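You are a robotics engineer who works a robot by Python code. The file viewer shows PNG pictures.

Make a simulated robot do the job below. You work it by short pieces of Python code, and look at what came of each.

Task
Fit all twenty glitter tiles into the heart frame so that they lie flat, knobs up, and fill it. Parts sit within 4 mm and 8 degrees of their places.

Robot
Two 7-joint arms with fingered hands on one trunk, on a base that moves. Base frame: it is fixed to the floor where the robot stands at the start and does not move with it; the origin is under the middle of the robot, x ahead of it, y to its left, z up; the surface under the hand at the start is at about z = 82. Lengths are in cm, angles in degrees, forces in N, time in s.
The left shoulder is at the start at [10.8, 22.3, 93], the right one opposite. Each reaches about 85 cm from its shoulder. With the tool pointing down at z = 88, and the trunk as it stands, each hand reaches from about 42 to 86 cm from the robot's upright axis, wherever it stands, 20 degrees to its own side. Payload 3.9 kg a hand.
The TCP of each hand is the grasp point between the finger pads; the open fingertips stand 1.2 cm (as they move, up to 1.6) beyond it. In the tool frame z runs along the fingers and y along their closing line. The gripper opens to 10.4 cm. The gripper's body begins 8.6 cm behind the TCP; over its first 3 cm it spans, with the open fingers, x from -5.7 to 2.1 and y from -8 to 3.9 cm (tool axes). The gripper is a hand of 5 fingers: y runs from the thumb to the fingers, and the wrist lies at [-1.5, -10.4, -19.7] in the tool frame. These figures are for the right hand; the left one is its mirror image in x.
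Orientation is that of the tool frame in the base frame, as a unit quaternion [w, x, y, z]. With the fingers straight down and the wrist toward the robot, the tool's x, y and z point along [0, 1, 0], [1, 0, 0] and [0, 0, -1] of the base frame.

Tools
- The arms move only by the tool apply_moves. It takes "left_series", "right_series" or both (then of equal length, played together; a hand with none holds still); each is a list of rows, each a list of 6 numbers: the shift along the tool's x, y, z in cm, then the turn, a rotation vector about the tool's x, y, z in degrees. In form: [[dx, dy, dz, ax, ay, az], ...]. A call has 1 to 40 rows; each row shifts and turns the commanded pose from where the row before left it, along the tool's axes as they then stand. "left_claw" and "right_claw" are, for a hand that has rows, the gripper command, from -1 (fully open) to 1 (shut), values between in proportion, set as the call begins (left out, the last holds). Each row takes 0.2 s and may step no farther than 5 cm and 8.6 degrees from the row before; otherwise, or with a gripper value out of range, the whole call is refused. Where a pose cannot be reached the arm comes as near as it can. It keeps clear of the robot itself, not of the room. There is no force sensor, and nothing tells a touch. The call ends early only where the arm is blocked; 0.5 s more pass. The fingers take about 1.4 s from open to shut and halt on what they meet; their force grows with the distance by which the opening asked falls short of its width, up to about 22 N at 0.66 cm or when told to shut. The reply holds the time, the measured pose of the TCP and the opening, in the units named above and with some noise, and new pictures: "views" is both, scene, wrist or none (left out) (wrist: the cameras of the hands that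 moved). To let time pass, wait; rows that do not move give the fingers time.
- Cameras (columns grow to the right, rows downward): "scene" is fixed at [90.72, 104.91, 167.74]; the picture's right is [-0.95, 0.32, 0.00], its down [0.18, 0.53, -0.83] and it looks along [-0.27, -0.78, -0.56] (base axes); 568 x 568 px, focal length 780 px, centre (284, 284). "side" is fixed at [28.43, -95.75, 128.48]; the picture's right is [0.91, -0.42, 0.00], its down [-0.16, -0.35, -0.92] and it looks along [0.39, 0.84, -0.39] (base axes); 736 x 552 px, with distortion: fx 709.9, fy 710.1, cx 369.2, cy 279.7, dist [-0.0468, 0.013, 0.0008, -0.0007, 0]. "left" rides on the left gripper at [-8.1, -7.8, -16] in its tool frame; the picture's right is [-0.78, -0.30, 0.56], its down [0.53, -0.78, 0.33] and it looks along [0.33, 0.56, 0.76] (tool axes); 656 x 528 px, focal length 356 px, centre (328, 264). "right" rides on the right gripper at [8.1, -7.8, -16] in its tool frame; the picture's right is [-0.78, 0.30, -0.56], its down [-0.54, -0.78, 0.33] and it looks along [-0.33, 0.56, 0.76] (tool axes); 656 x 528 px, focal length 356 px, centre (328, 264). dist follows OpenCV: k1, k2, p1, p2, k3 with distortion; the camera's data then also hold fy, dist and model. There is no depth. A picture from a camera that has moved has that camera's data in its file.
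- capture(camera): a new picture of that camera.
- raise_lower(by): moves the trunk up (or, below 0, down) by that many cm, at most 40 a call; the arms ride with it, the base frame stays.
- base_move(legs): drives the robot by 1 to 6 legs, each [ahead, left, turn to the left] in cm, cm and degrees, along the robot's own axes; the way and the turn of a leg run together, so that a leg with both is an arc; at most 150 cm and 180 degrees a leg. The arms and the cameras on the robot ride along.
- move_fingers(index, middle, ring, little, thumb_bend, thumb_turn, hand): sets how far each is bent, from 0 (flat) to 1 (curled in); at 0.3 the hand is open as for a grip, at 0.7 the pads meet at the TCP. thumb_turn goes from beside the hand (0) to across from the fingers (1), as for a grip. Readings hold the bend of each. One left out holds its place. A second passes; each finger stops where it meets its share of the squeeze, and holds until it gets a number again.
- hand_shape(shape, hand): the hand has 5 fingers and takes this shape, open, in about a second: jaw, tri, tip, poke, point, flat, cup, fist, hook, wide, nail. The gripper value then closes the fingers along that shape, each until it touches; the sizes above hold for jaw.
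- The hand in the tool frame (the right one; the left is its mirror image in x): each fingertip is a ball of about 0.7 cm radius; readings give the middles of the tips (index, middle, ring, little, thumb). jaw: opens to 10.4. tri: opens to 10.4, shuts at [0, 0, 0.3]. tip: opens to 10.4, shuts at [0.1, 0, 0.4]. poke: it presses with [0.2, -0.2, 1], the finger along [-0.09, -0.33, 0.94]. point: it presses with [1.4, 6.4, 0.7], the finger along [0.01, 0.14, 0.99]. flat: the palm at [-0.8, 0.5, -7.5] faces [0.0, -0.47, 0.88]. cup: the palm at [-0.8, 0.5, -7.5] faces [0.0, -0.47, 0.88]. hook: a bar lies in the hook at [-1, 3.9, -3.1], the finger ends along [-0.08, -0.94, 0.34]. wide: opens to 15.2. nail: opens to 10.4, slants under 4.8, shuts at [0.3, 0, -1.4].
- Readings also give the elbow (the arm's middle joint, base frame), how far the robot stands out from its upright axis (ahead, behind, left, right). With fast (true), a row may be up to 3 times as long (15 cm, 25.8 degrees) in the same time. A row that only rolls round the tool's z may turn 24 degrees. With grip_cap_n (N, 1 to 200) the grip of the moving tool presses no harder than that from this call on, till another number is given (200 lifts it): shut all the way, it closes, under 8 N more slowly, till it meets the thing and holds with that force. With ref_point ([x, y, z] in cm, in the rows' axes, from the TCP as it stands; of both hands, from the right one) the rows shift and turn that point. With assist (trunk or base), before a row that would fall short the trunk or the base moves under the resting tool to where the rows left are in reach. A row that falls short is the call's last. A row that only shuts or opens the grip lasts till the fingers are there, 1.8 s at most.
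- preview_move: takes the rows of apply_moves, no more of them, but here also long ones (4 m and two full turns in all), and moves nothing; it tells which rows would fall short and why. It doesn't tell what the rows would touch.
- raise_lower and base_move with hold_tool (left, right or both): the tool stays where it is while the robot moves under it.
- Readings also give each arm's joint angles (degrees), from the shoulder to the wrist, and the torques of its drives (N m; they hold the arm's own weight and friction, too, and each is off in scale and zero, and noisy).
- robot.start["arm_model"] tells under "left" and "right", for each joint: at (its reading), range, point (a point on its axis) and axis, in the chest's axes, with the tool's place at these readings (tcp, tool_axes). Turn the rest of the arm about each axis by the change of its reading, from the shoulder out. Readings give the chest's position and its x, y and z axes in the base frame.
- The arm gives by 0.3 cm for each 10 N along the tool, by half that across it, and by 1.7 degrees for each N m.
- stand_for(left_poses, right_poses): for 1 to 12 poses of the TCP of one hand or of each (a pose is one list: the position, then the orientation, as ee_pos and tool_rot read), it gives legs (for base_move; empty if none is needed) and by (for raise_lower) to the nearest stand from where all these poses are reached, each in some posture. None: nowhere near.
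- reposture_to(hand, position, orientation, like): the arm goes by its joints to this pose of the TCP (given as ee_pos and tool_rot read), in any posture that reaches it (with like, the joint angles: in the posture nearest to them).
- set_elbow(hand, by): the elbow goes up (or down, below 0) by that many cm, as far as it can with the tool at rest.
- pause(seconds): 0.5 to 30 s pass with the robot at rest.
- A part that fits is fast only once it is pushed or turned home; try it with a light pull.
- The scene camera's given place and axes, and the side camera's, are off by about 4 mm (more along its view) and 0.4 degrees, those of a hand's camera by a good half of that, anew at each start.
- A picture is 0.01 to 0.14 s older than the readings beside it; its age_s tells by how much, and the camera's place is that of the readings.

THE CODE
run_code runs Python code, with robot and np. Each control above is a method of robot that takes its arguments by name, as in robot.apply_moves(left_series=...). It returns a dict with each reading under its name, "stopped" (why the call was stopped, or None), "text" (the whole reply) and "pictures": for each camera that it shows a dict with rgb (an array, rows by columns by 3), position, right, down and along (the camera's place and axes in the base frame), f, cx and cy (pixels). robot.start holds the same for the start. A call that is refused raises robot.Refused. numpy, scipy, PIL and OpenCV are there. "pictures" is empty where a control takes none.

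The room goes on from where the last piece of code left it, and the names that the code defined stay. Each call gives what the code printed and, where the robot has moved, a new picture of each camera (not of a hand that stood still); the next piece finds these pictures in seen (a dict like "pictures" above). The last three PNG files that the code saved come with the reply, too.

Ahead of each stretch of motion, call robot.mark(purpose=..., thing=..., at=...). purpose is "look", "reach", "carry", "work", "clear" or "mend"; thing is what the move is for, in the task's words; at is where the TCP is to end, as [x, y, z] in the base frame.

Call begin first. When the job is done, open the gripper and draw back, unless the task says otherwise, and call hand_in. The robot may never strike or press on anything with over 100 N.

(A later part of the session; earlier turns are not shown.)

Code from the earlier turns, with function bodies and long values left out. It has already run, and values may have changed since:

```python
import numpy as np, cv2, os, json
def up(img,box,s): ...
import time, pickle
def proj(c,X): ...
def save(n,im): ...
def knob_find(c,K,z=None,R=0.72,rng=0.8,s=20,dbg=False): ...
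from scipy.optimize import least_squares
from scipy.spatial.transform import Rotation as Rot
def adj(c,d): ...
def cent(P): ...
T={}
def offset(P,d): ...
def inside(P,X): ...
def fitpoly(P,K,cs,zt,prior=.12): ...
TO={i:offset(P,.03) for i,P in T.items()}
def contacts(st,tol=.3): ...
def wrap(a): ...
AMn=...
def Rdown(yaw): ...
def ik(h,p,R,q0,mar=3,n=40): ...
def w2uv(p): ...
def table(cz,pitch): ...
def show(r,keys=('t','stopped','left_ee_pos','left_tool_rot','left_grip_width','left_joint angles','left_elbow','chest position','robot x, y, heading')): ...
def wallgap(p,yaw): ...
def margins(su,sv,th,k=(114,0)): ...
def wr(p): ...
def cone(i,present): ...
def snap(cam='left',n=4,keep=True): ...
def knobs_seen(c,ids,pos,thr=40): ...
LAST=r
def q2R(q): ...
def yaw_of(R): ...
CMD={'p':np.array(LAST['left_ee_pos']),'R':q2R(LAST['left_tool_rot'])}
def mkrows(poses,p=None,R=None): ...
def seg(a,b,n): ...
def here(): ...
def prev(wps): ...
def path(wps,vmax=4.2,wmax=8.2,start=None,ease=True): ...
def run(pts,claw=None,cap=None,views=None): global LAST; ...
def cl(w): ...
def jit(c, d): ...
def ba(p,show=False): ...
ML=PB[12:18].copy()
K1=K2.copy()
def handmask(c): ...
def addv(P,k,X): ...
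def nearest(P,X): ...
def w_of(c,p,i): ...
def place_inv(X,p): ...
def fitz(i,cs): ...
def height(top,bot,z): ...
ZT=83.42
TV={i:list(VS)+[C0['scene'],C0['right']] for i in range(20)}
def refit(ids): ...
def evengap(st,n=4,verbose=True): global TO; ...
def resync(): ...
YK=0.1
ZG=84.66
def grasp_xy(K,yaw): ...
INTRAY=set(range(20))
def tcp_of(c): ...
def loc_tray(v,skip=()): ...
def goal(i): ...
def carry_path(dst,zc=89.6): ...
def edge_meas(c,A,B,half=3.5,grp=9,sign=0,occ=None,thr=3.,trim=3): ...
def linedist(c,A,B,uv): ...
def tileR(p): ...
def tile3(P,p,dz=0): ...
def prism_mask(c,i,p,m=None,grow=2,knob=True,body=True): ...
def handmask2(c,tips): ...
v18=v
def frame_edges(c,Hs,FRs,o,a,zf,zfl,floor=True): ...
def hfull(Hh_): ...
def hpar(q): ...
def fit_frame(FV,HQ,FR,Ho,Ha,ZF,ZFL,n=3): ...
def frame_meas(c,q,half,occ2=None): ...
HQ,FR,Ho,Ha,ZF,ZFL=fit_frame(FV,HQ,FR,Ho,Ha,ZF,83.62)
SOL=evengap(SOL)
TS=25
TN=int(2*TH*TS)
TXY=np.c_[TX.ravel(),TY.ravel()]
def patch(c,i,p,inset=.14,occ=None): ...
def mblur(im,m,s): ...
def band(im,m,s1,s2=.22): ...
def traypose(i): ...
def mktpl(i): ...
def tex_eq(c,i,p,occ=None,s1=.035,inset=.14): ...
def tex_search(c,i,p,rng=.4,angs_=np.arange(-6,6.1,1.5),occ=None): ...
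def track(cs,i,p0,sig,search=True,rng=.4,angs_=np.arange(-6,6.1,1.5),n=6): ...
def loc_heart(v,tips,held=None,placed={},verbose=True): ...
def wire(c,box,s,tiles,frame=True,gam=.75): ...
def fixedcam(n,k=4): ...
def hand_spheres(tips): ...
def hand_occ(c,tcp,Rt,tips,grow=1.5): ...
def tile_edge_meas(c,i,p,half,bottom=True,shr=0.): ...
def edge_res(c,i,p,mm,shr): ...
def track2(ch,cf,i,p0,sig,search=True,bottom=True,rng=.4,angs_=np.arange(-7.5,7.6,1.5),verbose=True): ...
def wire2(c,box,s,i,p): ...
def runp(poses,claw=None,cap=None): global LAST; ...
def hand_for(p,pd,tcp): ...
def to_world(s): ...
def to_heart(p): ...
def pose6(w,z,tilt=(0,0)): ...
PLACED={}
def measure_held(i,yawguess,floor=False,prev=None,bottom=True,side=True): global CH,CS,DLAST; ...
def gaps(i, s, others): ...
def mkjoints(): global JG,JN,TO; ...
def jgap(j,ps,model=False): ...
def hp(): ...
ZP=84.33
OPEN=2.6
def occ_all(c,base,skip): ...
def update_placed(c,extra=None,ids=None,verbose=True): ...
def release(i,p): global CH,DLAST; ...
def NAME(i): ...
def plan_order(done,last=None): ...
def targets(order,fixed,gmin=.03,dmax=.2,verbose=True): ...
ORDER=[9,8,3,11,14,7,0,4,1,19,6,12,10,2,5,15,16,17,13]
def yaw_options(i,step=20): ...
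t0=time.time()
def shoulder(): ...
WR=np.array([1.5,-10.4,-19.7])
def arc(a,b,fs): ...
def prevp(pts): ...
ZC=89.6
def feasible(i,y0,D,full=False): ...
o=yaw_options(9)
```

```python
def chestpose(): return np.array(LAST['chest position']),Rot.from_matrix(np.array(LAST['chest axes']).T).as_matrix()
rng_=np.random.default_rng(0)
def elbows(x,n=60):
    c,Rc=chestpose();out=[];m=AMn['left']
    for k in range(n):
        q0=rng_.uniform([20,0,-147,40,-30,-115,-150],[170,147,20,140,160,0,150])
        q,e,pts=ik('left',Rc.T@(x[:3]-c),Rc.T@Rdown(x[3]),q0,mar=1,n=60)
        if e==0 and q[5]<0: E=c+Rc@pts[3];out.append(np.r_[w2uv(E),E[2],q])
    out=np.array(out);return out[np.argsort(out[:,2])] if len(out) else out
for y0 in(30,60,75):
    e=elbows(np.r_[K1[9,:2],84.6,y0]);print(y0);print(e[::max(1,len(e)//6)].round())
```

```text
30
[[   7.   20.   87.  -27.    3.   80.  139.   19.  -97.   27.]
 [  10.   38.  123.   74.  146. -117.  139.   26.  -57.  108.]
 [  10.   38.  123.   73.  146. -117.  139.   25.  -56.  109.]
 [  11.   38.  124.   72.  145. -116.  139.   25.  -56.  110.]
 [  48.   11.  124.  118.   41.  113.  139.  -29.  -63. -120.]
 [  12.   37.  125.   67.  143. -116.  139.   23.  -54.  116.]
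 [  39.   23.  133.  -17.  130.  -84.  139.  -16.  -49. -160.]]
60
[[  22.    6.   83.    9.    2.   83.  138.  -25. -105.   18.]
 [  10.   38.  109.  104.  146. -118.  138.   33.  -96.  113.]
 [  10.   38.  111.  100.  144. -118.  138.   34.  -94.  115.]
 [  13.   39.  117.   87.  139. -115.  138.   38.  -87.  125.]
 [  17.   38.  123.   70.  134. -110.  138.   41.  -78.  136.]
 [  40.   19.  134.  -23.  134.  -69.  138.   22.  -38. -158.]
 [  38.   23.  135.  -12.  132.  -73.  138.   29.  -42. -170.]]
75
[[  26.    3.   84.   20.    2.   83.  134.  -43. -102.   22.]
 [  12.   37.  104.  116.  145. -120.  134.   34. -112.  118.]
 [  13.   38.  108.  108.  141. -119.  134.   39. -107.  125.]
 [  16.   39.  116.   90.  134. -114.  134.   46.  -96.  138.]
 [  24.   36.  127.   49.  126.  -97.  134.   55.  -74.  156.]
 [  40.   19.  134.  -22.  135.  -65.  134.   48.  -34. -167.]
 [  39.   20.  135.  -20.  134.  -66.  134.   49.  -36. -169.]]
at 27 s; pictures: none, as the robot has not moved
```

```python
def transit(dst,lift=(1.0,2.6),pre=1.6):
    a=here();d=np.array(dst,float);ups=[np.r_[a[:2],a[2]+h,a[3]] for h in lift]
    fs=np.arange(1,17)/16;pts=arc(np.r_[a[:2],ZC,a[3]],np.r_[d[:2],ZC,d[3]],fs)
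    pts[-1][2]=d[2]+pre;pts[-2][2]=(ZC+pts[-1][2])/2+.3;pts[0][2]=max(ups[-1][2]+.6,ZC-.6)
    return ups+path(pts,start=ups[-1],vmax=4.5,wmax=8.3)+[np.r_[d[:2],d[2]+pre*.4,d[3]],d]
def fine(pts):
    # split any row that is too long once the tool's small tilt is counted in
    rows=mkrows([(x[:3],Rdown(x[3])) for x in pts]);assert max(np.linalg.norm(r[:3]) for r in rows)<=5 and max(np.linalg.norm(r[3:]) for r in rows)<=8.6,[np.linalg.norm(r[3:]) for r in rows];return pts
def loc_tray(v,skip=()):
    c=adj(v,ML); occ=handmask2(c,LAST['left_fingertips']); ob={}
    for i,x in knobs_seen(c,sorted(INTRAY-set(skip)),K1,35).items():
        u=x[0].round().astype(int)
        if 14<u[0]<642 and 14<u[1]<514 and not occ[u[1]-8:u[1]+9,u[0]-8:u[0]+9].any(): ob[i]=x[0]
    c['occ']=occ
    if not ob: return c,None
    uv=np.array(list(ob.values()))
    s=least_squares(lambda d:np.r_[(proj(jit(c,d),K1[list(ob)])-uv).ravel()/.2,d/[.1,.1,.08,.08,.08,.1]],np.zeros(6),loss='soft_l1')
    return jit(c,s.x),(s.x.round(2),len(ob),(s.fun[:-6].std()*.2).round(2))
def reach(i,y0):
    global CH
    g=grasp_xy(K1[i],y0);robot.mark(purpose='reach',thing=NAME(i),at=[*map(float,g),ZG])
    run(fine(transit([*g,86.9,y0])),claw=cl(OPEN))
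    v=snap(n=4);c,info=loc_tray(v);CH=c;print('tray',info,'tcp',tcp_of(c)[0].round(2),'cmd',CMD['p'].round(2))
    if info is not None and info[1]>=2:
        for j in INTRAY:
            q=proj(c,K1[j])
            if (K1[j]-c['position'])@c['along']>5 and -20<q[0]<676 and -20<q[1]<548 and np.linalg.norm(K1[j]-c['position'])<36: TV[j].append(c)
    mktpl(i);pt,sd,inf,sc=track([c],i,traypose(i),[.2,.2,.005,.05,.05,2],True,.3,[0]);print('tile in tray off',(pt-traypose(i)).round(2),inf)
    return c,pt
def grip(i,c,pt,cap=4):
    tcp,Rt=tcp_of(c);y=CMD['yaw'];want=np.r_[pt[:2]-Rt[:2,:2]@[0.03,YK],ZT+1.24];d=want-tcp;e=np.r_[CMD['p']+d,y]
    run([e+[0,0,1.,0],e+[0,0,.3,0],e]);r=run([e],claw=1,cap=cap);print(r['left_fingertips']);INTRAY.discard(i)
def approach_dir(i):
    m,a=cone(i,set(PLACED));return m,np.array([np.cos(np.radians(a)),np.sin(np.radians(a))])
def carry(i,D,off=None,hover=.35):
    global TG,OFF
    TG=targets([j for j in ORDER if j not in PLACED],hp(),verbose=3)[i];m,u=approach_dir(i)
    OFF=u*((.3 if m>.45 else .45 if m>0 else 0) if off is None else off);w=to_world(TG+np.r_[OFF,0]);y1=CMD['yaw']+D+wrap(w[2]-D)
    xy=w[:2]-Rdown(y1)[:2,:2]@[.08,.12];robot.mark(purpose='carry',thing=NAME(i),at=[*map(float,to_world(TG)[:2]),85.55])
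    e=np.r_[xy,ZF+hover+2.02,y1];e[:3]-=HB
    r=run(fine(transit(e,lift=(.8,2.4))));print(r['left_fingertips'],'cone',round(m,2),'off',OFF.round(2))
    return look_held(i,w[2],None,True)
def look_held(i,yaw,prev,bottom):
    p,tcp,inh=measure_held(i,yaw,prev=prev,bottom=bottom)
    if PLACED: update_placed(CH,(i,p))
    print('vs target',wrap(to_heart(p)-TG).round(2),'z',(p[2]-ZP).round(2),'tilt',p[3:5].round(1),gaps(i,to_heart(p),hp()))
    q=proj(CS,p[:3]).astype(int);save('a.png',np.hstack([wire2(CH,(270,240,430,420),5,i,p),wire2(CS,(q[0]-50,q[1]-55,q[0]+50,q[1]+45),9,i,p)]))
    return p,tcp,inh
HB=np.array([-.15,.12,.03])
c,pt=reach(9,55)
```

```text
t 32.1 pos [46.52, 19.39, 86.97] err [-0.18  0.01  0.07] [-0.4 -0.  -0.2] w 2.56 elb [22.22, 33.03, 119.65] q [81, 142, -109, 140, 41, -82, 121] 
tray (array([-0.15,  0.11,  0.06, -0.01,  0.  , -0.03]), 8, np.float64(0.09)) tcp [46.45 19.38 86.85] cmd [46.7  19.38 86.9 ]
tile in tray off [-0.01  0.03  0.    0.04 -0.    0.06] [(0.97, 7.0)]
at 32 s; pictures: scene, left, side
```

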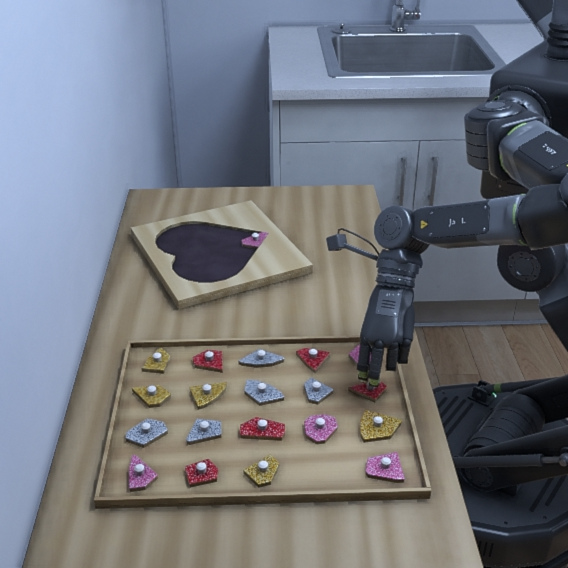

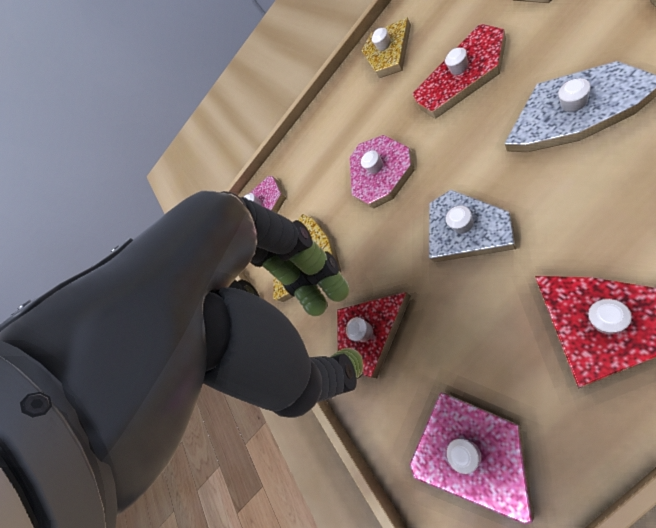

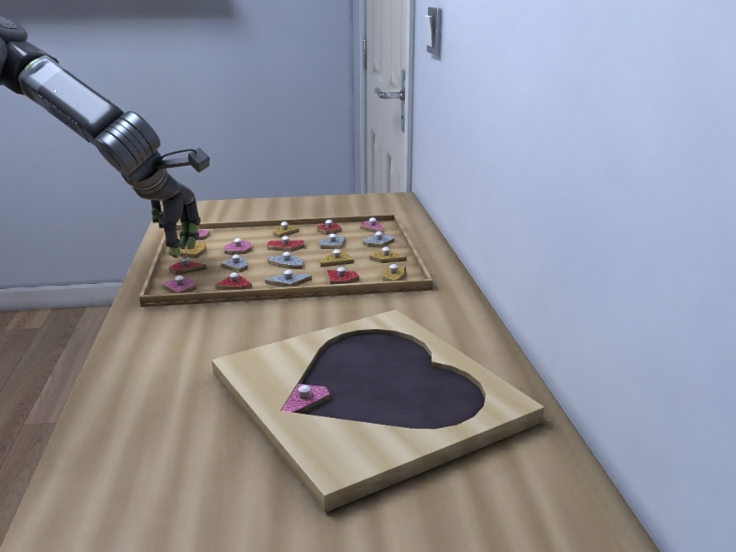

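```python
def evengap(st,n=3,verbose=True):
    global TO
    TO={i:offset(P,.03) for i,P in T.items()}; st=dict(st);ids=list(st);ix={i:k for k,i in enumerate(ids)}
    for it in range(n):
        cs=contacts(st);J=np.zeros((2*len(cs),3*len(ids)+1));r=np.zeros(2*len(cs));W=np.zeros(2*len(cs))
        for k,(a,b,X0,X1,N,g,_,_) in enumerate(cs):
            for j,X in enumerate((X0,X1)):
                r[2*k+j]=g[j]+(.06 if a>=0 else .03)-.1;W[2*k+j]=min(1,np.linalg.norm(X1-X0)/2.5);J[2*k+j,-1]=2 if a>=0 else 1
                for o,sg in((a,-1),(b,1)):
                    if o>=0: v=X-st[o][:2];J[2*k+j,3*ix[o]:3*ix[o]+3]=sg*np.array([N[0],N[1],N[1]*v[0]-N[0]*v[1]])
        dp=-np.linalg.lstsq(J*W[:,None],r*W,rcond=None)[0]
        for i in ids: st[i]=st[i]+dp[3*ix[i]:3*ix[i]+3]*[1,1,57.3]
    e=(J@dp+r)*W
    if verbose: print('oversize',dp[-1].round(3),'rms',e.std().round(3),'worst',[(int(cs[k//2][0]),int(cs[k//2][1]),float(e[k].round(2))) for k in np.argsort(-np.abs(e))[:6]])
    return st
NV={i:0 for i in range(20)}
def refresh():
    global SOL
    for i in sorted(INTRAY):
        vs=[c for c in TV[i] if c['f']<400]
        if len(vs)==NV[i]: continue
        NV[i]=len(vs);vs=sorted(vs,key=lambda c:np.linalg.norm(c['position']-K1[i]))[:6]
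        T[i]=fitpoly(T[i],K1[i],vs,ZT,.08)[0];mktpl(i)
    SOL=evengap(SOL);mkjoints()
refresh()
grip(9,c,pt)
p,tcp,inh=carry(9,-165.9)
```

```text
oversize 0.024 rms 0.031 worst [(17, 18, 0.12), (17, 18, -0.11), (0, 7, 0.11), (-1, 0, 0.09), (0, 7, -0.09), (13, 17, 0.07)]
t 33.0 pos [46.94, 19.41, 84.83] err [-0.02  0.03  0.12] [-0.4 -0.  -0.2] w 2.56 elb [24.27, 32.88, 120.3] q [79, 138, -113, 138, 38, -79, 126] 
t 34.4 pos [46.94, 19.42, 84.84] err [-0.02  0.04  0.13] [-0.4 -0.  -0.2] w 0.66 elb [24.44, 32.82, 120.34] q [79, 138, -113, 138, 38, -79, 126] 
[[-0.92, 0.93, 0.36], [0.85, 0.92, 0.36], [2.49, -0.67, -5.57], [3.61, -0.79, -6.27], [0.07, -1.28, 0.29]]
id cone gap clear disp: [(9, 0.47, 0.03, 0.24, 0.11), (8, 0.68, 0.03, 0.34, 0.13), (3, 0.63, 0.03, 0.31, 0.08)]
t 40.8 pos [52.26, -32.54, 86.94] err [-0.15  0.1   0.25] [ 0.1  0.3 -0. ] w 0.67 elb [49.92, 6.06, 110.52] q [74, 67, -79, 91, 106, -53, -40] 
[[-0.82, 0.96, 0.44], [0.77, 0.9, 0.46], [2.52, -0.49, -6.22], [3.66, -0.69, -6.76], [-0.09, -1.19, 0.24]] cone 0.47 off [ 0.29 -0.08]
cam [ 0.01 -0.23  0.04  0.01  0.03  0.08] sd [0.009 0.021 0.025] 69 0.04
tile 9 [  52.14  -32.83   85.57   -1.09    1.96 -159.12    0.02] sd [0.   0.01 0.02 0.61 0.53 0.3 ] search 0.8 [(0.96, 2.7), (24, 0.44), (6, 0.41)]
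in hand [-0.1   0.08  1.16] tcp [ 52.27 -32.79  86.73] cmd [ 52.41 -32.64  86.69]
moved {18: ([-0.0, -0.11, 0.17], (0.96, 11.1))}
vs target [ 0.12 -0.24  6.95] z 1.24 tilt [-1.1  2. ] {-1: [0.19, -0.42], 18: [-0.05, 0.6]}
at 41 s; pictures: scene, left, side, a.png
```

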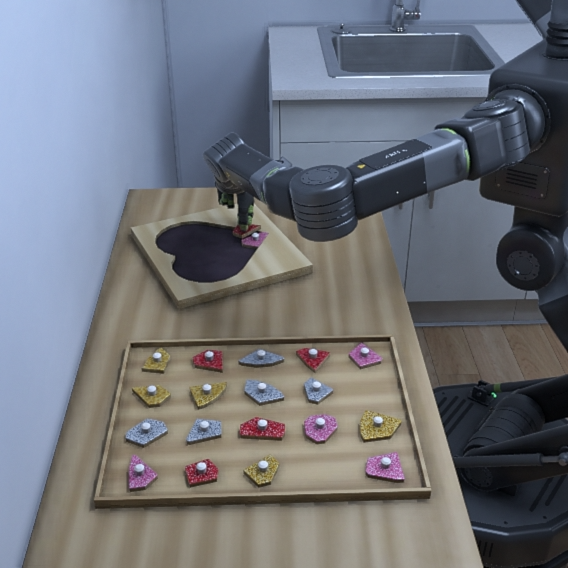

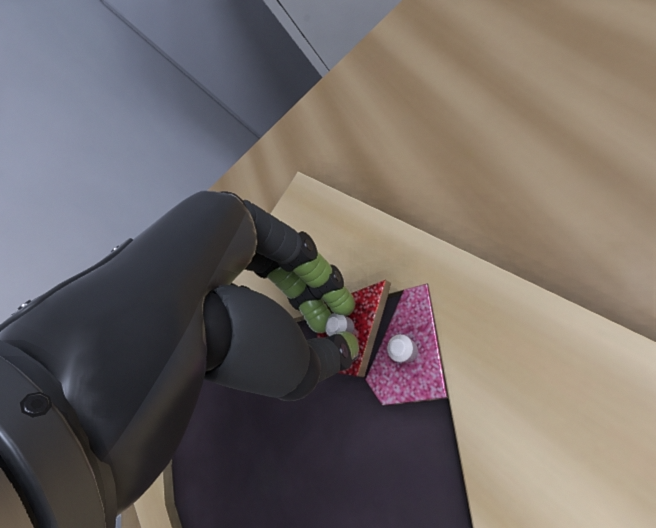

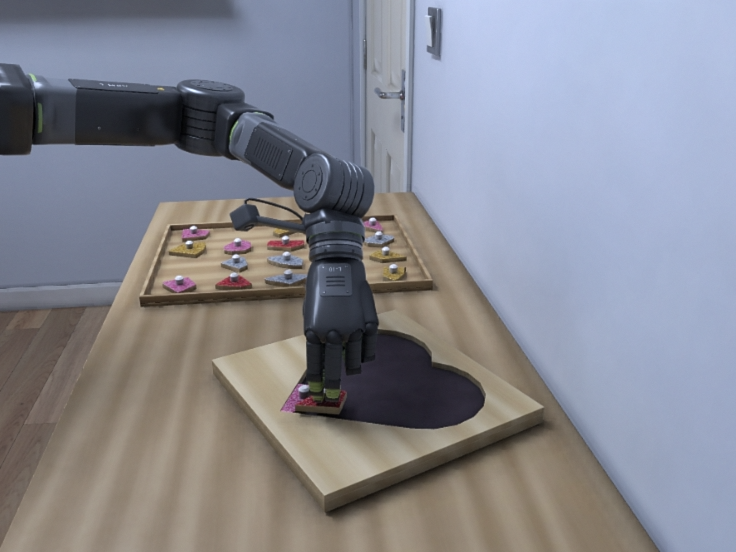

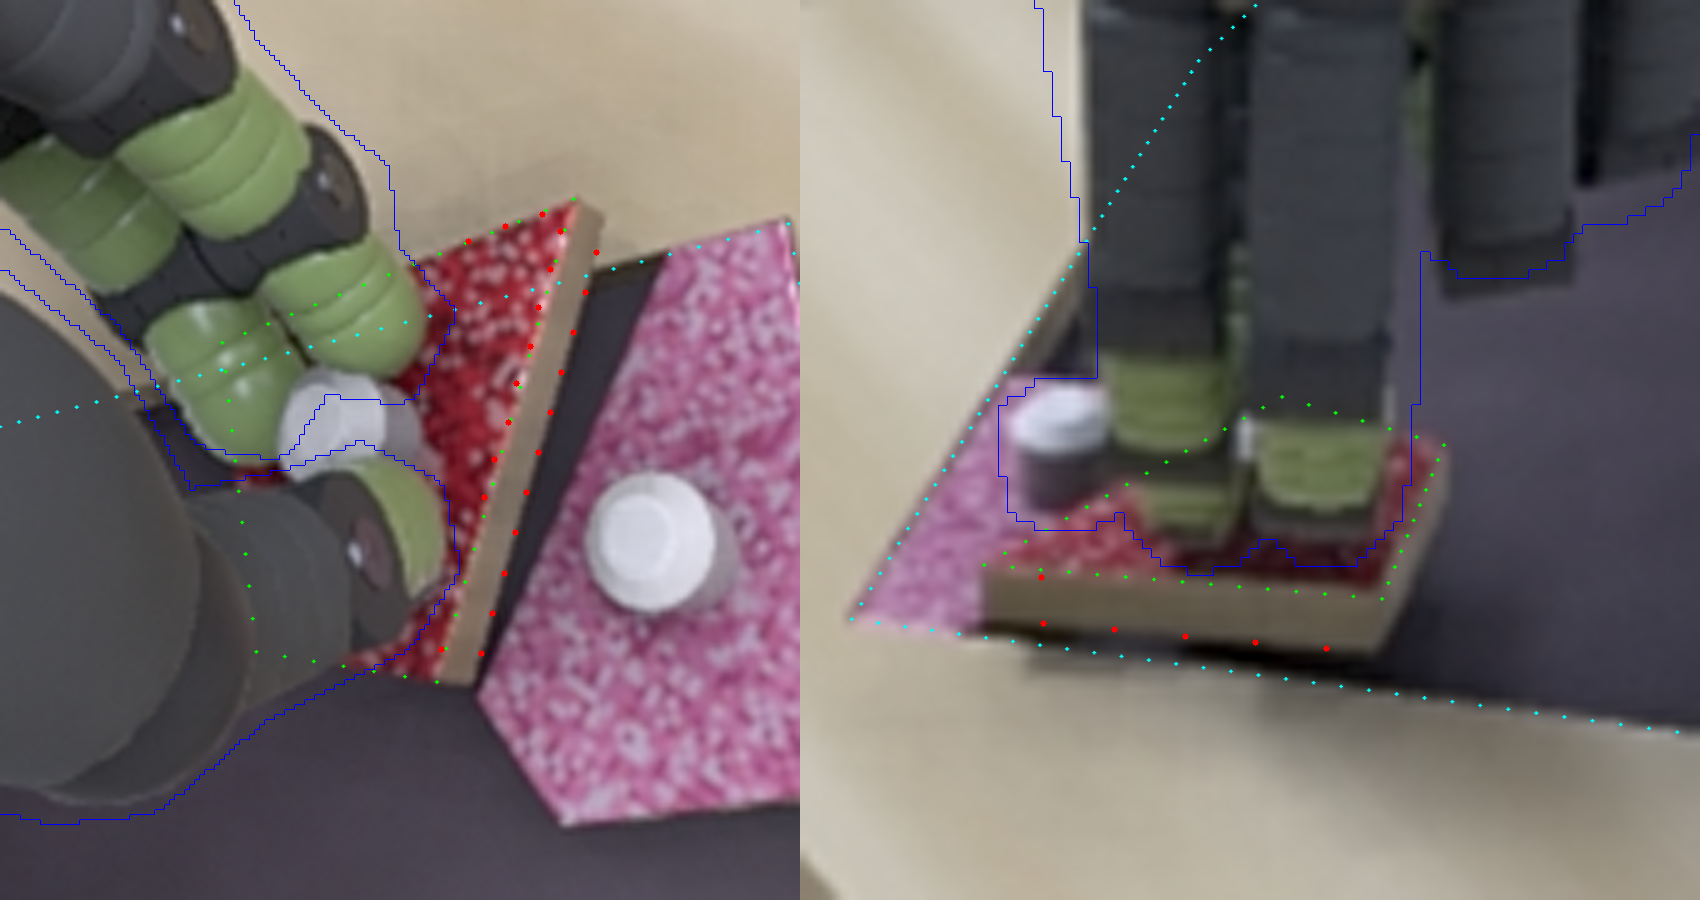

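```python
c2=dict(CH);c2['occ']=prism_mask(CH,9,p,CH['occ'].copy(),grow=2)
c1=loc_heart(v18,[[-0.84,0.81,0.42],[0.86,1.15,0.45],0,0,[0.05,-1.09,0.33]],(18,118.))
q,sd,info,_=track([c2],18,PLACED[18],[.2,.2,.3,2,2,2],False);print('this view alone',q.round(2),sd.round(3),info)
sv=fixedcam('side',6);sv['occ']=prism_mask(sv,9,p,hand_occ(sv,tcp,tcp_of(CH)[1],LAST['left_fingertips']))
q,sd,info,sh=track2(c2,[sv],18,PLACED[18],[.2,.2,.3,.05,.05,2],False,False)
for z in(84.33,84.37,84.41,84.45):
    q0=PLACED[18].copy();q0[2]=z;q,sd,info,_=track([c2],18,q0,[.2,.2,.001,.01,.01,2],False);print(z,wrap(to_heart(q)-SOL[18]).round(3),info,gaps(18,to_heart(q),{}))
HV=[c1,CH]
save('a.png',up(CH['f32'],(350,270,470,420),9))
```

```text
cam [-0.09  0.16  0.16  0.02 -0.04 -0.01] sd [0.008 0.01  0.013] 188 0.16
this view alone [ 50.78 -29.78  84.32  -0.03   0.14 118.22] [0.003 0.007 0.017 0.271 0.193 0.083] [(0.96, 11.1)]
tile 18 [ 50.78 -29.78  84.32  -0.     0.01 118.26  -0.  ] sd [0.   0.01 0.01 0.05 0.05 0.04] search None [(0.96, 11.1), (25, 0.78), (2, 0.97)]
84.33 [-0.083 -0.137  0.157] [(0.96, 11.1)] {-1: [0.15, 0.13, -0.06, -0.06]}
84.37 [-0.088 -0.121  0.155] [(0.96, 11.1)] {-1: [0.13, 0.12, -0.05, -0.05]}
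84.41 [-0.092 -0.104  0.153] [(0.96, 11.1)] {-1: [0.12, 0.1, -0.04, -0.04]}
84.45 [-0.097 -0.087  0.153] [(0.95, 11.1)] {-1: [0.1, 0.09, -0.03, -0.04]}
at 41 s; pictures: a.png
```

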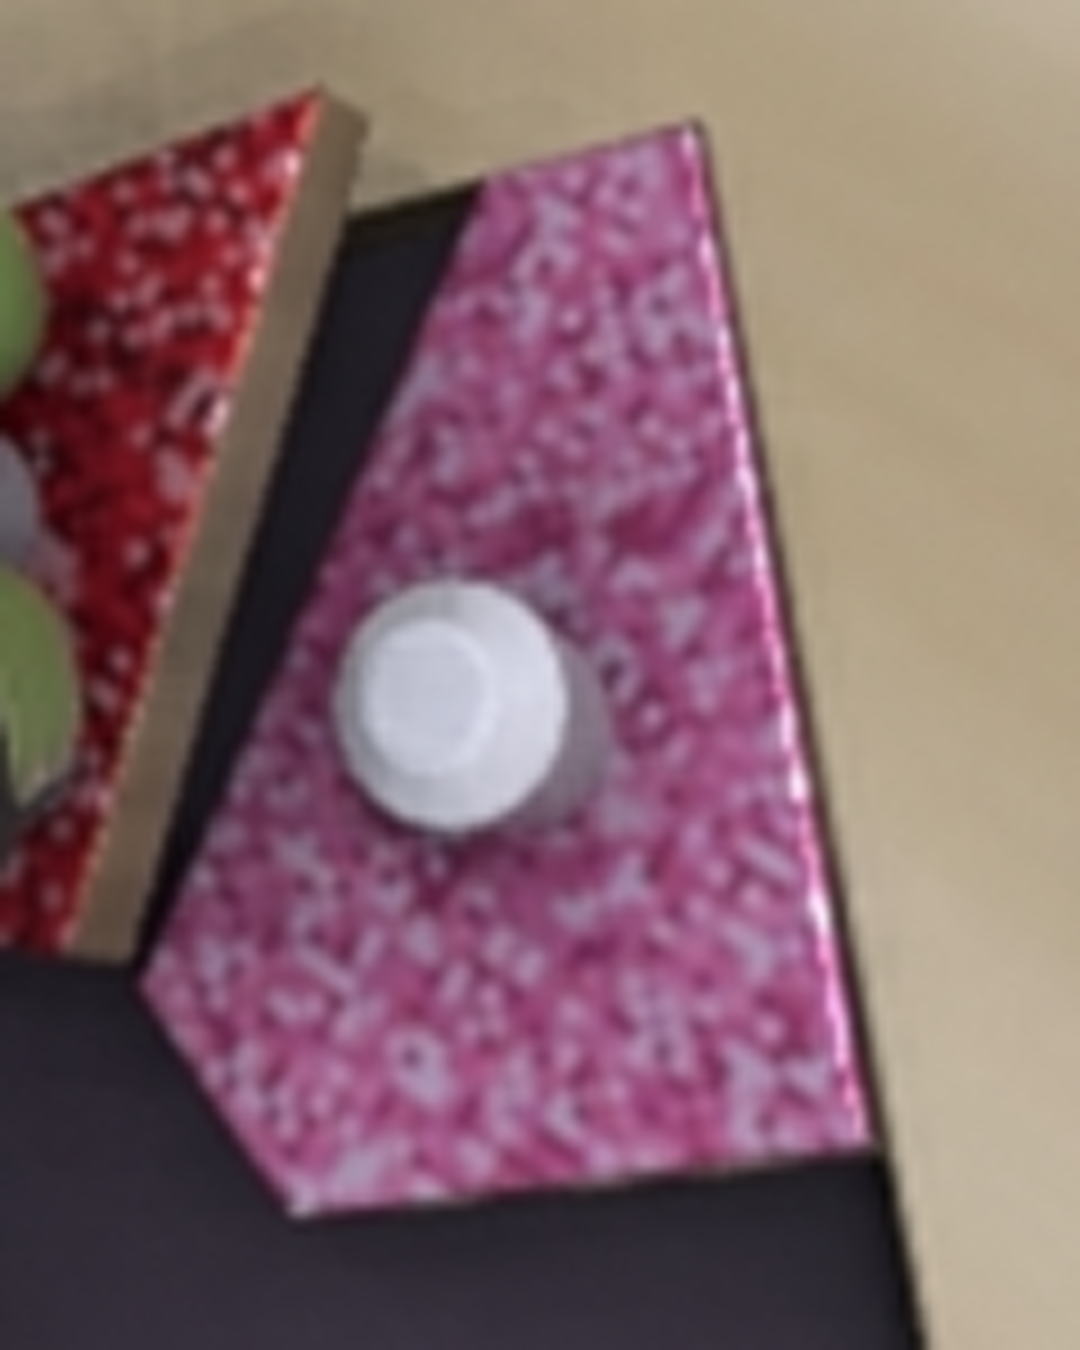

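```python
def pair_z(i,ca,cb,zs):
    out=[]
    for z in zs:
        p_=traypose(i);p_[2]=z;a,ma,_=patch(ca,i,p_);b,mb,_=patch(cb,i,p_);m=ma&mb
        if m.sum()<1500: return None
        out.append(np.corrcoef(band(a,m,.04)[m],band(b,m,.04)[m])[0,1])
    k=int(np.argmax(out));return round(float(zs[k]),2),round(float(out[k]),2)
zs=np.arange(83.3,83.62,.01)
for i in(3,7,8,13,12,2):
    vs=[c for c in TV[i] if c['f']<400];print(i,len(vs),[pair_z(i,vs[a],vs[-1],zs) for a in range(len(vs)-1)],pair_z(i,vs[0],vs[2],zs))
# knob height over the face, from the side camera for the placed tile
for nm in('side','scene'):
    c_=fixedcam(nm,6)
    for z in (85.35,85.45):
        k=knob_find(c_,np.r_[PLACED[18][:2],z]);print(nm,z,k[2].round(2),int(k[1]))
for z in(85.35,85.45): print('hand',z,knob_find(CH,np.r_[PLACED[18][:2],z])[2].round(3))
```

```text
3 6 [(83.43, 0.97), (83.41, 0.98), (83.43, 0.92), None, (83.43, 0.93)] (83.42, 0.95)
7 6 [(83.44, 0.95), (83.44, 0.96), (83.44, 0.92), (83.4, 0.9), (83.43, 0.92)] (83.43, 0.96)
8 6 [(83.44, 0.97), (83.44, 0.97), (83.44, 0.96), None, (83.44, 0.97)] (83.44, 0.98)
13 6 [(83.42, 0.97), (83.42, 0.97), (83.44, 0.95), None, (83.44, 0.96)] (83.45, 0.97)
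12 6 [(83.41, 0.93), (83.42, 0.93), (83.44, 0.91), None, (83.44, 0.92)] (83.44, 0.94)
2 5 [(83.41, 0.91), (83.42, 0.91), (83.42, 0.95), (83.42, 0.83)] (83.41, 0.91)
side 85.35 [ 50.74 -29.46  85.35] 73
side 85.45 [ 50.69 -29.61  85.45] 73
scene 85.35 [ 50.69 -29.72  85.35] 79
scene 85.45 [ 50.74 -29.56  85.45] 79
hand 85.35 [ 50.719 -29.701  85.35 ]
hand 85.45 [ 50.698 -29.663  85.45 ]
at 41 s; pictures: none, as the robot has not moved
```

```python
ZP=84.40
q0=PLACED[18].copy();q0[2]=ZP;q,sd,info,_=track([c2],18,q0,[.2,.2,.001,.01,.01,2],False)
save('a.png',wire(c2,(350,270,470,420),9,{18:q}))
print(T[18].round(2),cent(T[18]))
for c_ in TV[18]:
    if c_['f']<400:
        r_=track([c_],18,traypose(18),[.2,.2,.001,.01,.01,2],False);k=knob_find(c_,K1[18]);print(c_['position'].round(0),(r_[0]-traypose(18)).round(2),r_[2],None if k is None else (k[2]-K1[18]).round(2))
cc=[c_ for c_ in TV[18] if c_['f']<400][2];save('b.png',wire(cc,(320,280,420,420),9,{18:traypose(18)},False))
```

```text
[[-1.04  3.29]
 [-1.96 -2.14]
 [-0.6  -3.08]
 [ 2.51 -1.61]
 [ 0.18  3.85]] [ 0.01014963 -0.00314199]
[ 52.  12. 121.] [-0.01  0.02  0.    0.    0.   -0.15] [(0.87, 0.2)] [-0.05  0.11  0.  ]
[ 51.  13. 121.] [-0.02  0.01  0.    0.   -0.    0.06] [(0.94, 2.8)] [-0.62 -0.65  0.  ]
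[ 50.  37. 104.] [ 0.    0.    0.   -0.   -0.    0.02] [(0.99, 11.5)] [-0.  0.  0.]
[ 40. -10. 127.] [0. 0. 0. 0. 0. 0.] [] None
[ 50.  38. 101.] [-0.   -0.   -0.    0.    0.   -0.01] [(0.98, 6.4)] [0.   0.01 0.  ]
at 41 s; pictures: a.png, b.png
```

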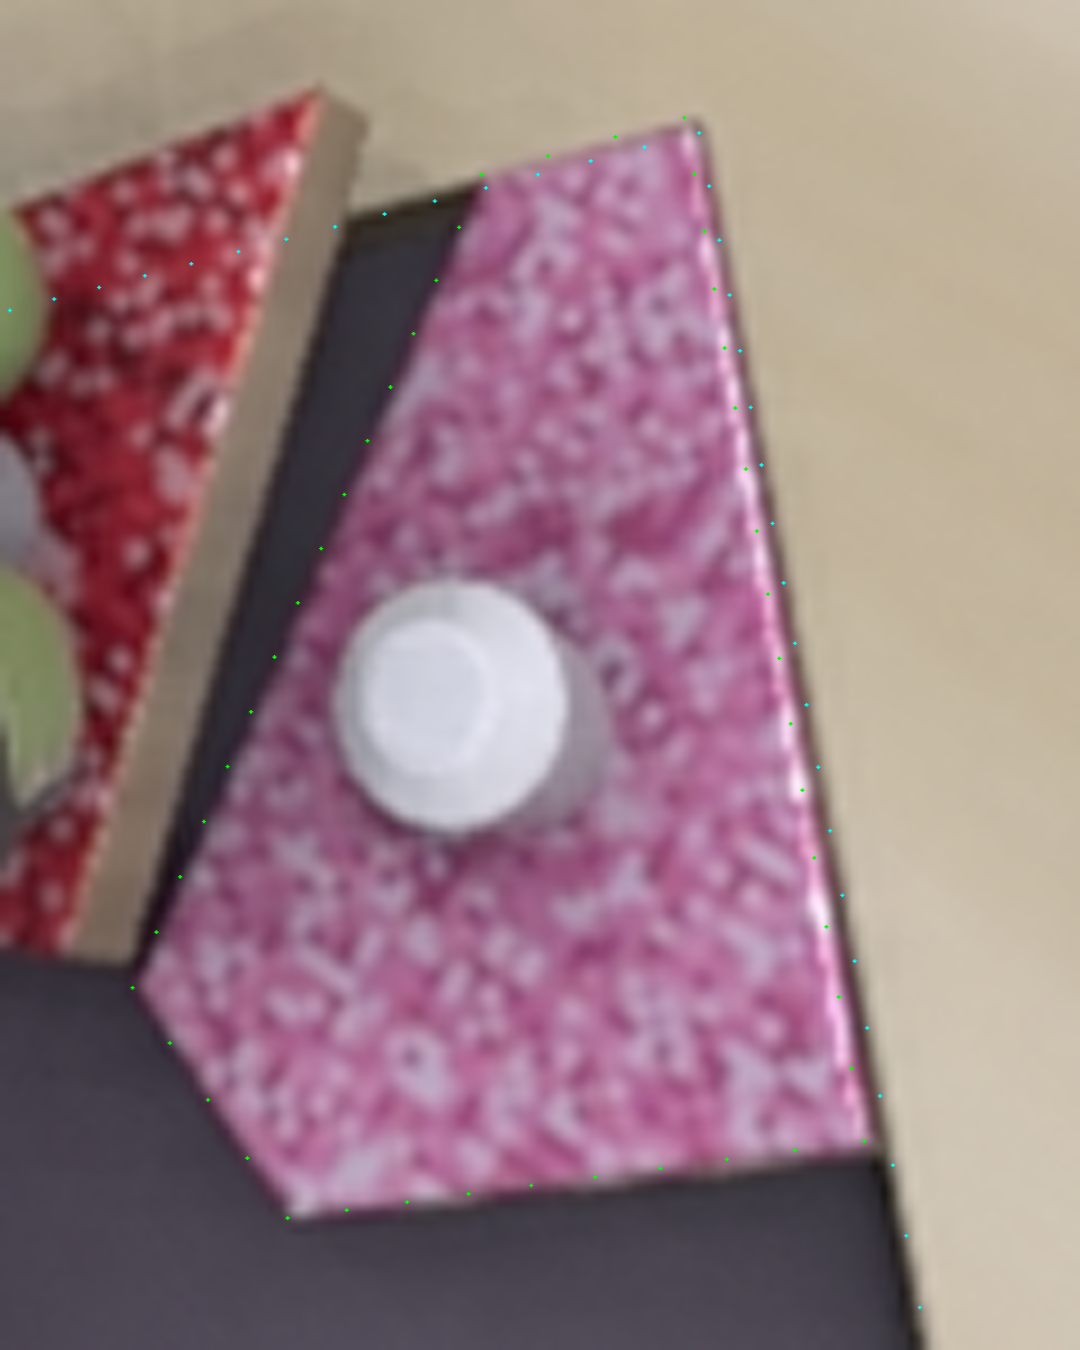

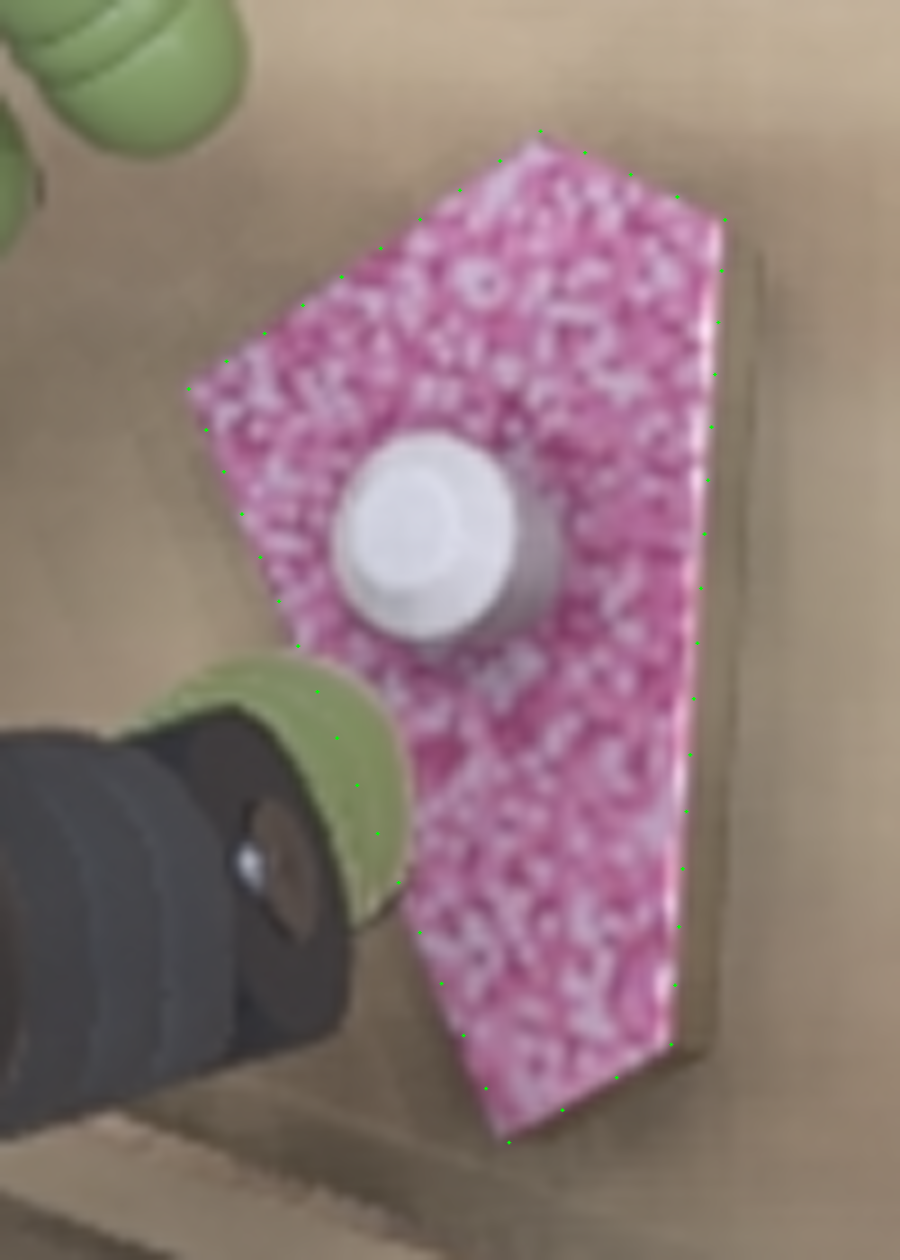

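```python
DZT=.03;ZT=83.41;ZP=84.39
def patch(c,i,p,inset=.14,occ=None):
    W=tile3(TXY,p,DZT);uv=proj(c,W).reshape(TN,TN,2).astype(np.float32);Hh_,Ww=c['f32'].shape[:2]
    if 'g' not in c: c['g']=np.log(c['f32']@np.array([.3,.55,.15],np.float32)+12).astype(np.float32)
    im=cv2.remap(c['g'],uv[...,0],uv[...,1],cv2.INTER_CUBIC)
    o=prism_mask(c,i,p,(c['occ'] if occ is None else occ).copy() if (occ is not None or 'occ' in c) else None,grow=1,body=False)
    m=(inside(T[i],TXY).min(1).reshape(TN,TN)>inset)&(cv2.remap(o,uv[...,0],uv[...,1],cv2.INTER_NEAREST,borderValue=1)==0)&(uv.min(2)>2)&(uv[...,0]<Ww-3)&(uv[...,1]<Hh_-3)
    J=np.stack([uv[TN//2+5,TN//2]-uv[TN//2-5,TN//2],uv[TN//2,TN//2+5]-uv[TN//2,TN//2-5]])/10*TS
    return im,m,np.linalg.svd(J)[1]
for i in range(20): mktpl(i)
PLACED[18][2]=ZP;DMEAN=np.array([0,0,.06,0,0,0])
p,tcp,inh=look_held(9,p[5],inh,True)
def lower(i,p,tcp,inh,zend=.1,off=None):
    global TG
    TG=targets([j for j in ORDER if j not in PLACED],hp(),verbose=False)[i]
    w=to_world(TG+np.r_[OFF if off is None else off,0]);tl=p[3:5]*.15;z0=p[2]
    n=max(1,int(np.ceil(abs(wrap(w[2]-p[5]))/4)));poses=[]
    for k in range(1,n+1):
        f=k/n;poses.append(hand_for(p,np.r_[p[:2]+(w[:2]-p[:2])*f,z0+(max(z0-.15,ZP+1.05)-z0)*f,p[3:5]+(tl-p[3:5])*f,p[5]+wrap(w[2]-p[5])*f],tcp))
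    poses+=[hand_for(p,pose6(w,z,tl),tcp) for z in(ZP+.95,ZP+.5,ZP+zend)]
    runp(poses);return look_held(i,w[2],inh,False)
def slide(i,p,tcp,inh,over=.03,dz=-.03):
    global TG
    TG=targets([j for j in ORDER if j not in PLACED],hp(),verbose=False)[i]
    u=OFF/(np.linalg.norm(OFF)+1e-9);w=to_world(TG-np.r_[u*over,0]);mid=np.r_[p[:2]+(w[:2]-p[:2])*.6,w[2]];tl=p[3:5]*.3
    runp([hand_for(p,pose6(mid,min(p[2],ZP+.08),tl),tcp),hand_for(p,pose6(w,ZP+dz,tl),tcp)]);return look_held(i,w[2],inh,False)
p,tcp,inh=lower(9,p,tcp,inh)
```

```text
cam [ 0.01 -0.23  0.04  0.01  0.02  0.08] sd [0.009 0.02  0.024] 69 0.04
tile 9 [  52.13  -32.82   85.56   -1.4     1.9  -159.28    0.03] sd [0.   0.01 0.02 0.53 0.47 0.27] search 0.83 [(0.97, 2.7), (23, 0.53), (6, 0.41)]
in hand [-0.11  0.08  1.17] tcp [ 52.27 -32.79  86.73] cmd [ 52.41 -32.64  86.69]
moved {18: ([-0.01, 0.05, 0.01], (0.96, 11.1))}
vs target [ 0.11 -0.23  6.79] z 1.17 tilt [-1.4  1.9] {-1: [0.19, -0.4], 18: [-0.01, 0.63]}
t 42.1 pos [52.42, -32.48, 85.84] err [-0.15  0.06  0.22] [-0.1  0.   0.1] w 0.67 
cam [-0.05 -0.16  0.   -0.01  0.05  0.05] sd [0.011 0.028 0.031] 71 0.04
tile 9 [  52.33  -32.76   84.55   -1.31   -0.25 -166.05   -0.02] sd [0.   0.02 0.03 0.58 0.5  0.27] search 0.86 [(0.97, 2.7), (12, 0.64), (2, 0.09)]
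in hand [-0.11  0.09  1.18] tcp [ 52.43 -32.75  85.73] cmd [ 52.57 -32.54  85.62]
moved {18: ([0.0, 0.0, 0.01], (0.95, 10.4))}
vs target [ 0.29 -0.15  0.03] z 0.16 tilt [-1.3 -0.2] {-1: [0.13, 0.13], 18: [0.25, 0.24]}
at 42 s; pictures: scene, left, side, a.png
```

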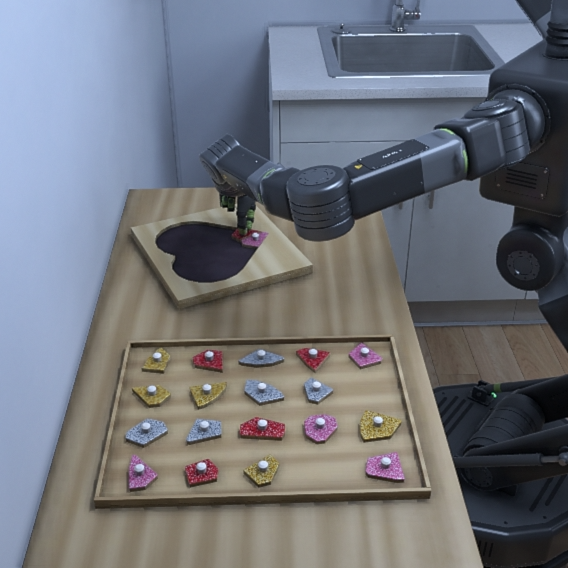

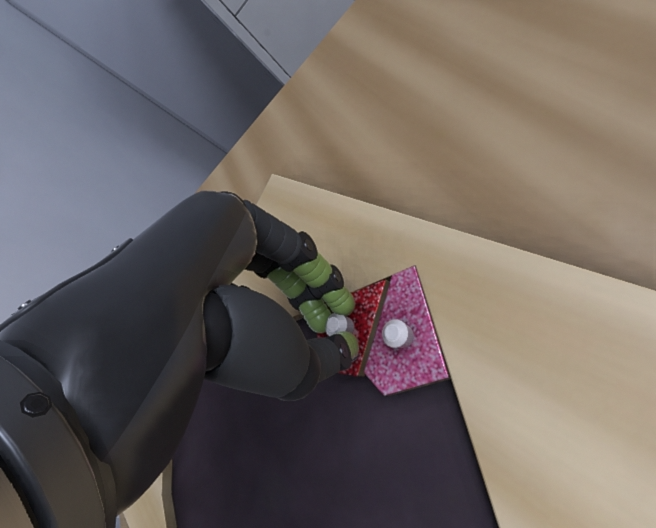

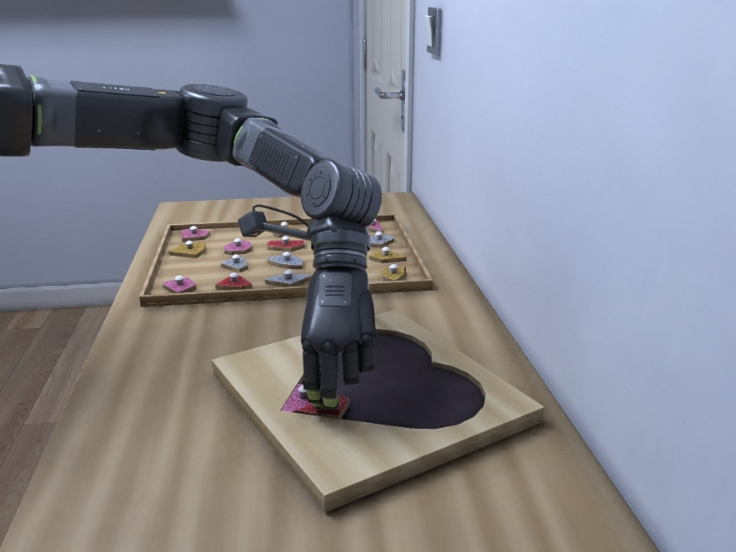

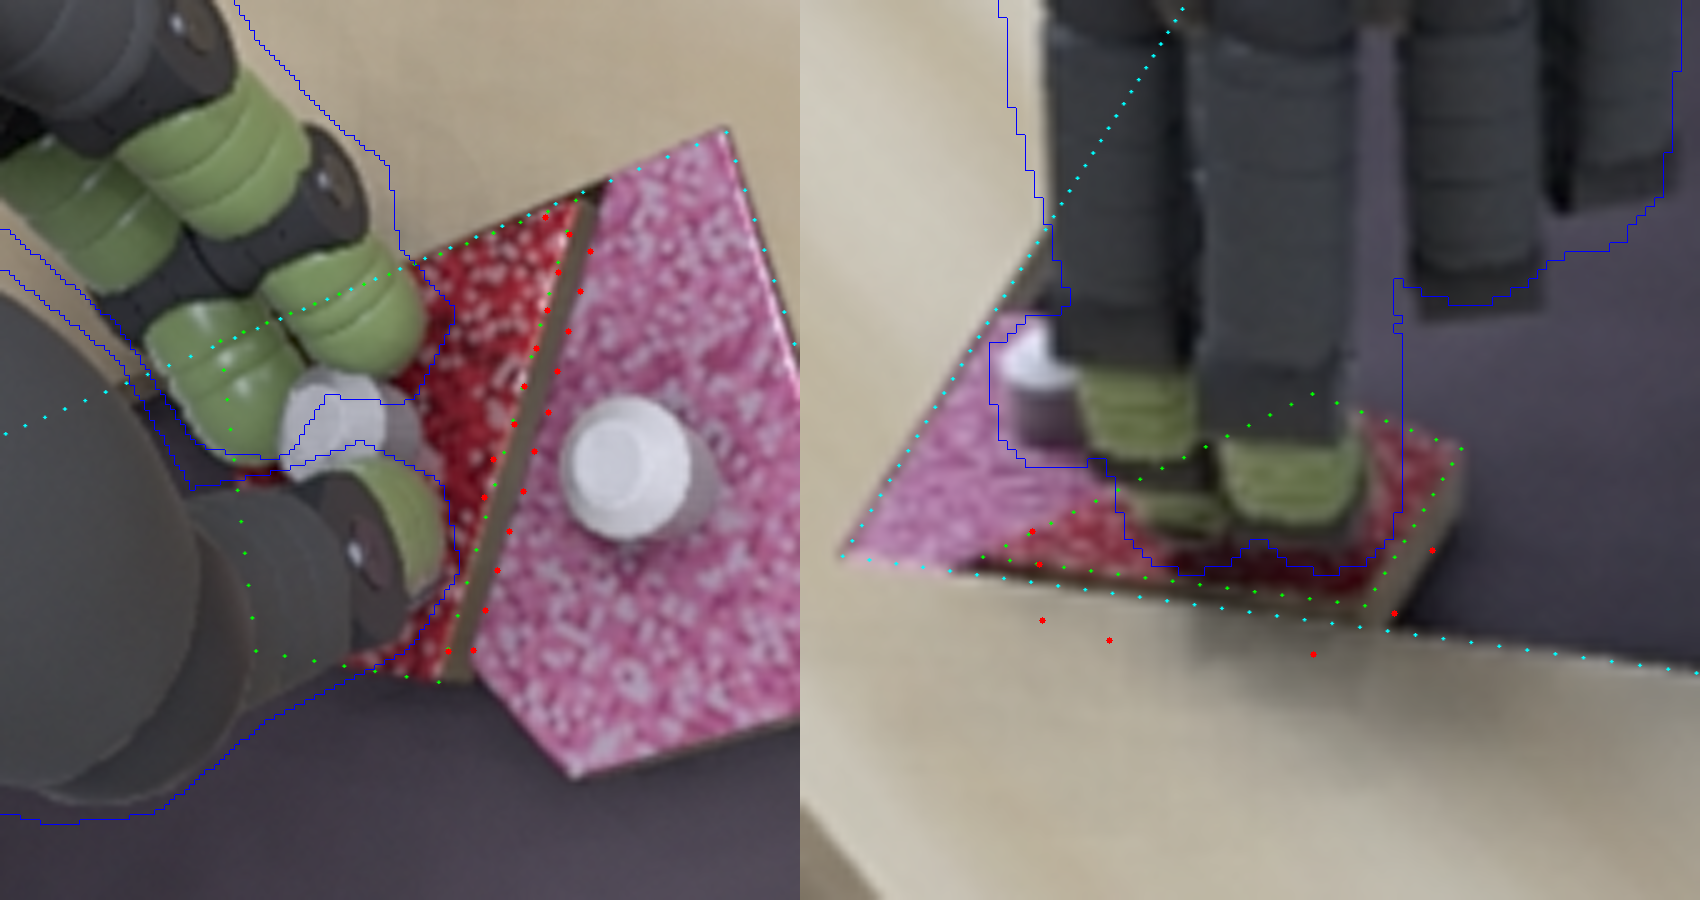

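```python
p,tcp,inh=slide(9,p,tcp,inh)
```

```text
t 42.8 pos [51.96, -32.45, 85.64] err [-0.28 -0.01  0.21] [ 0.1  0.2 -0.3] w 0.67 
cam [ 0.07 -0.21  0.01  0.    0.03  0.11] sd [0.01  0.027 0.03 ] 68 0.05
tile 9 [  52.03  -32.65   84.33    0.12   -0.06 -166.32    0.05] sd [0.   0.02 0.03 0.6  0.53 0.27] search 0.86 [(0.97, 2.7), (11, 0.77), (2, 0.53)]
in hand [-0.1   0.09  1.19] tcp [ 52.12 -32.66  85.52] cmd [ 52.24 -32.44  85.43]
moved {18: ([0.0, 0.01, -0.06], (0.95, 9.1))}
vs target [-0.01 -0.01 -0.25] z -0.06 tilt [ 0.1 -0.1] {-1: [0.01, 0.03], 18: [0.07, 0.03]}
at 43 s; pictures: scene, left, side, a.png
```

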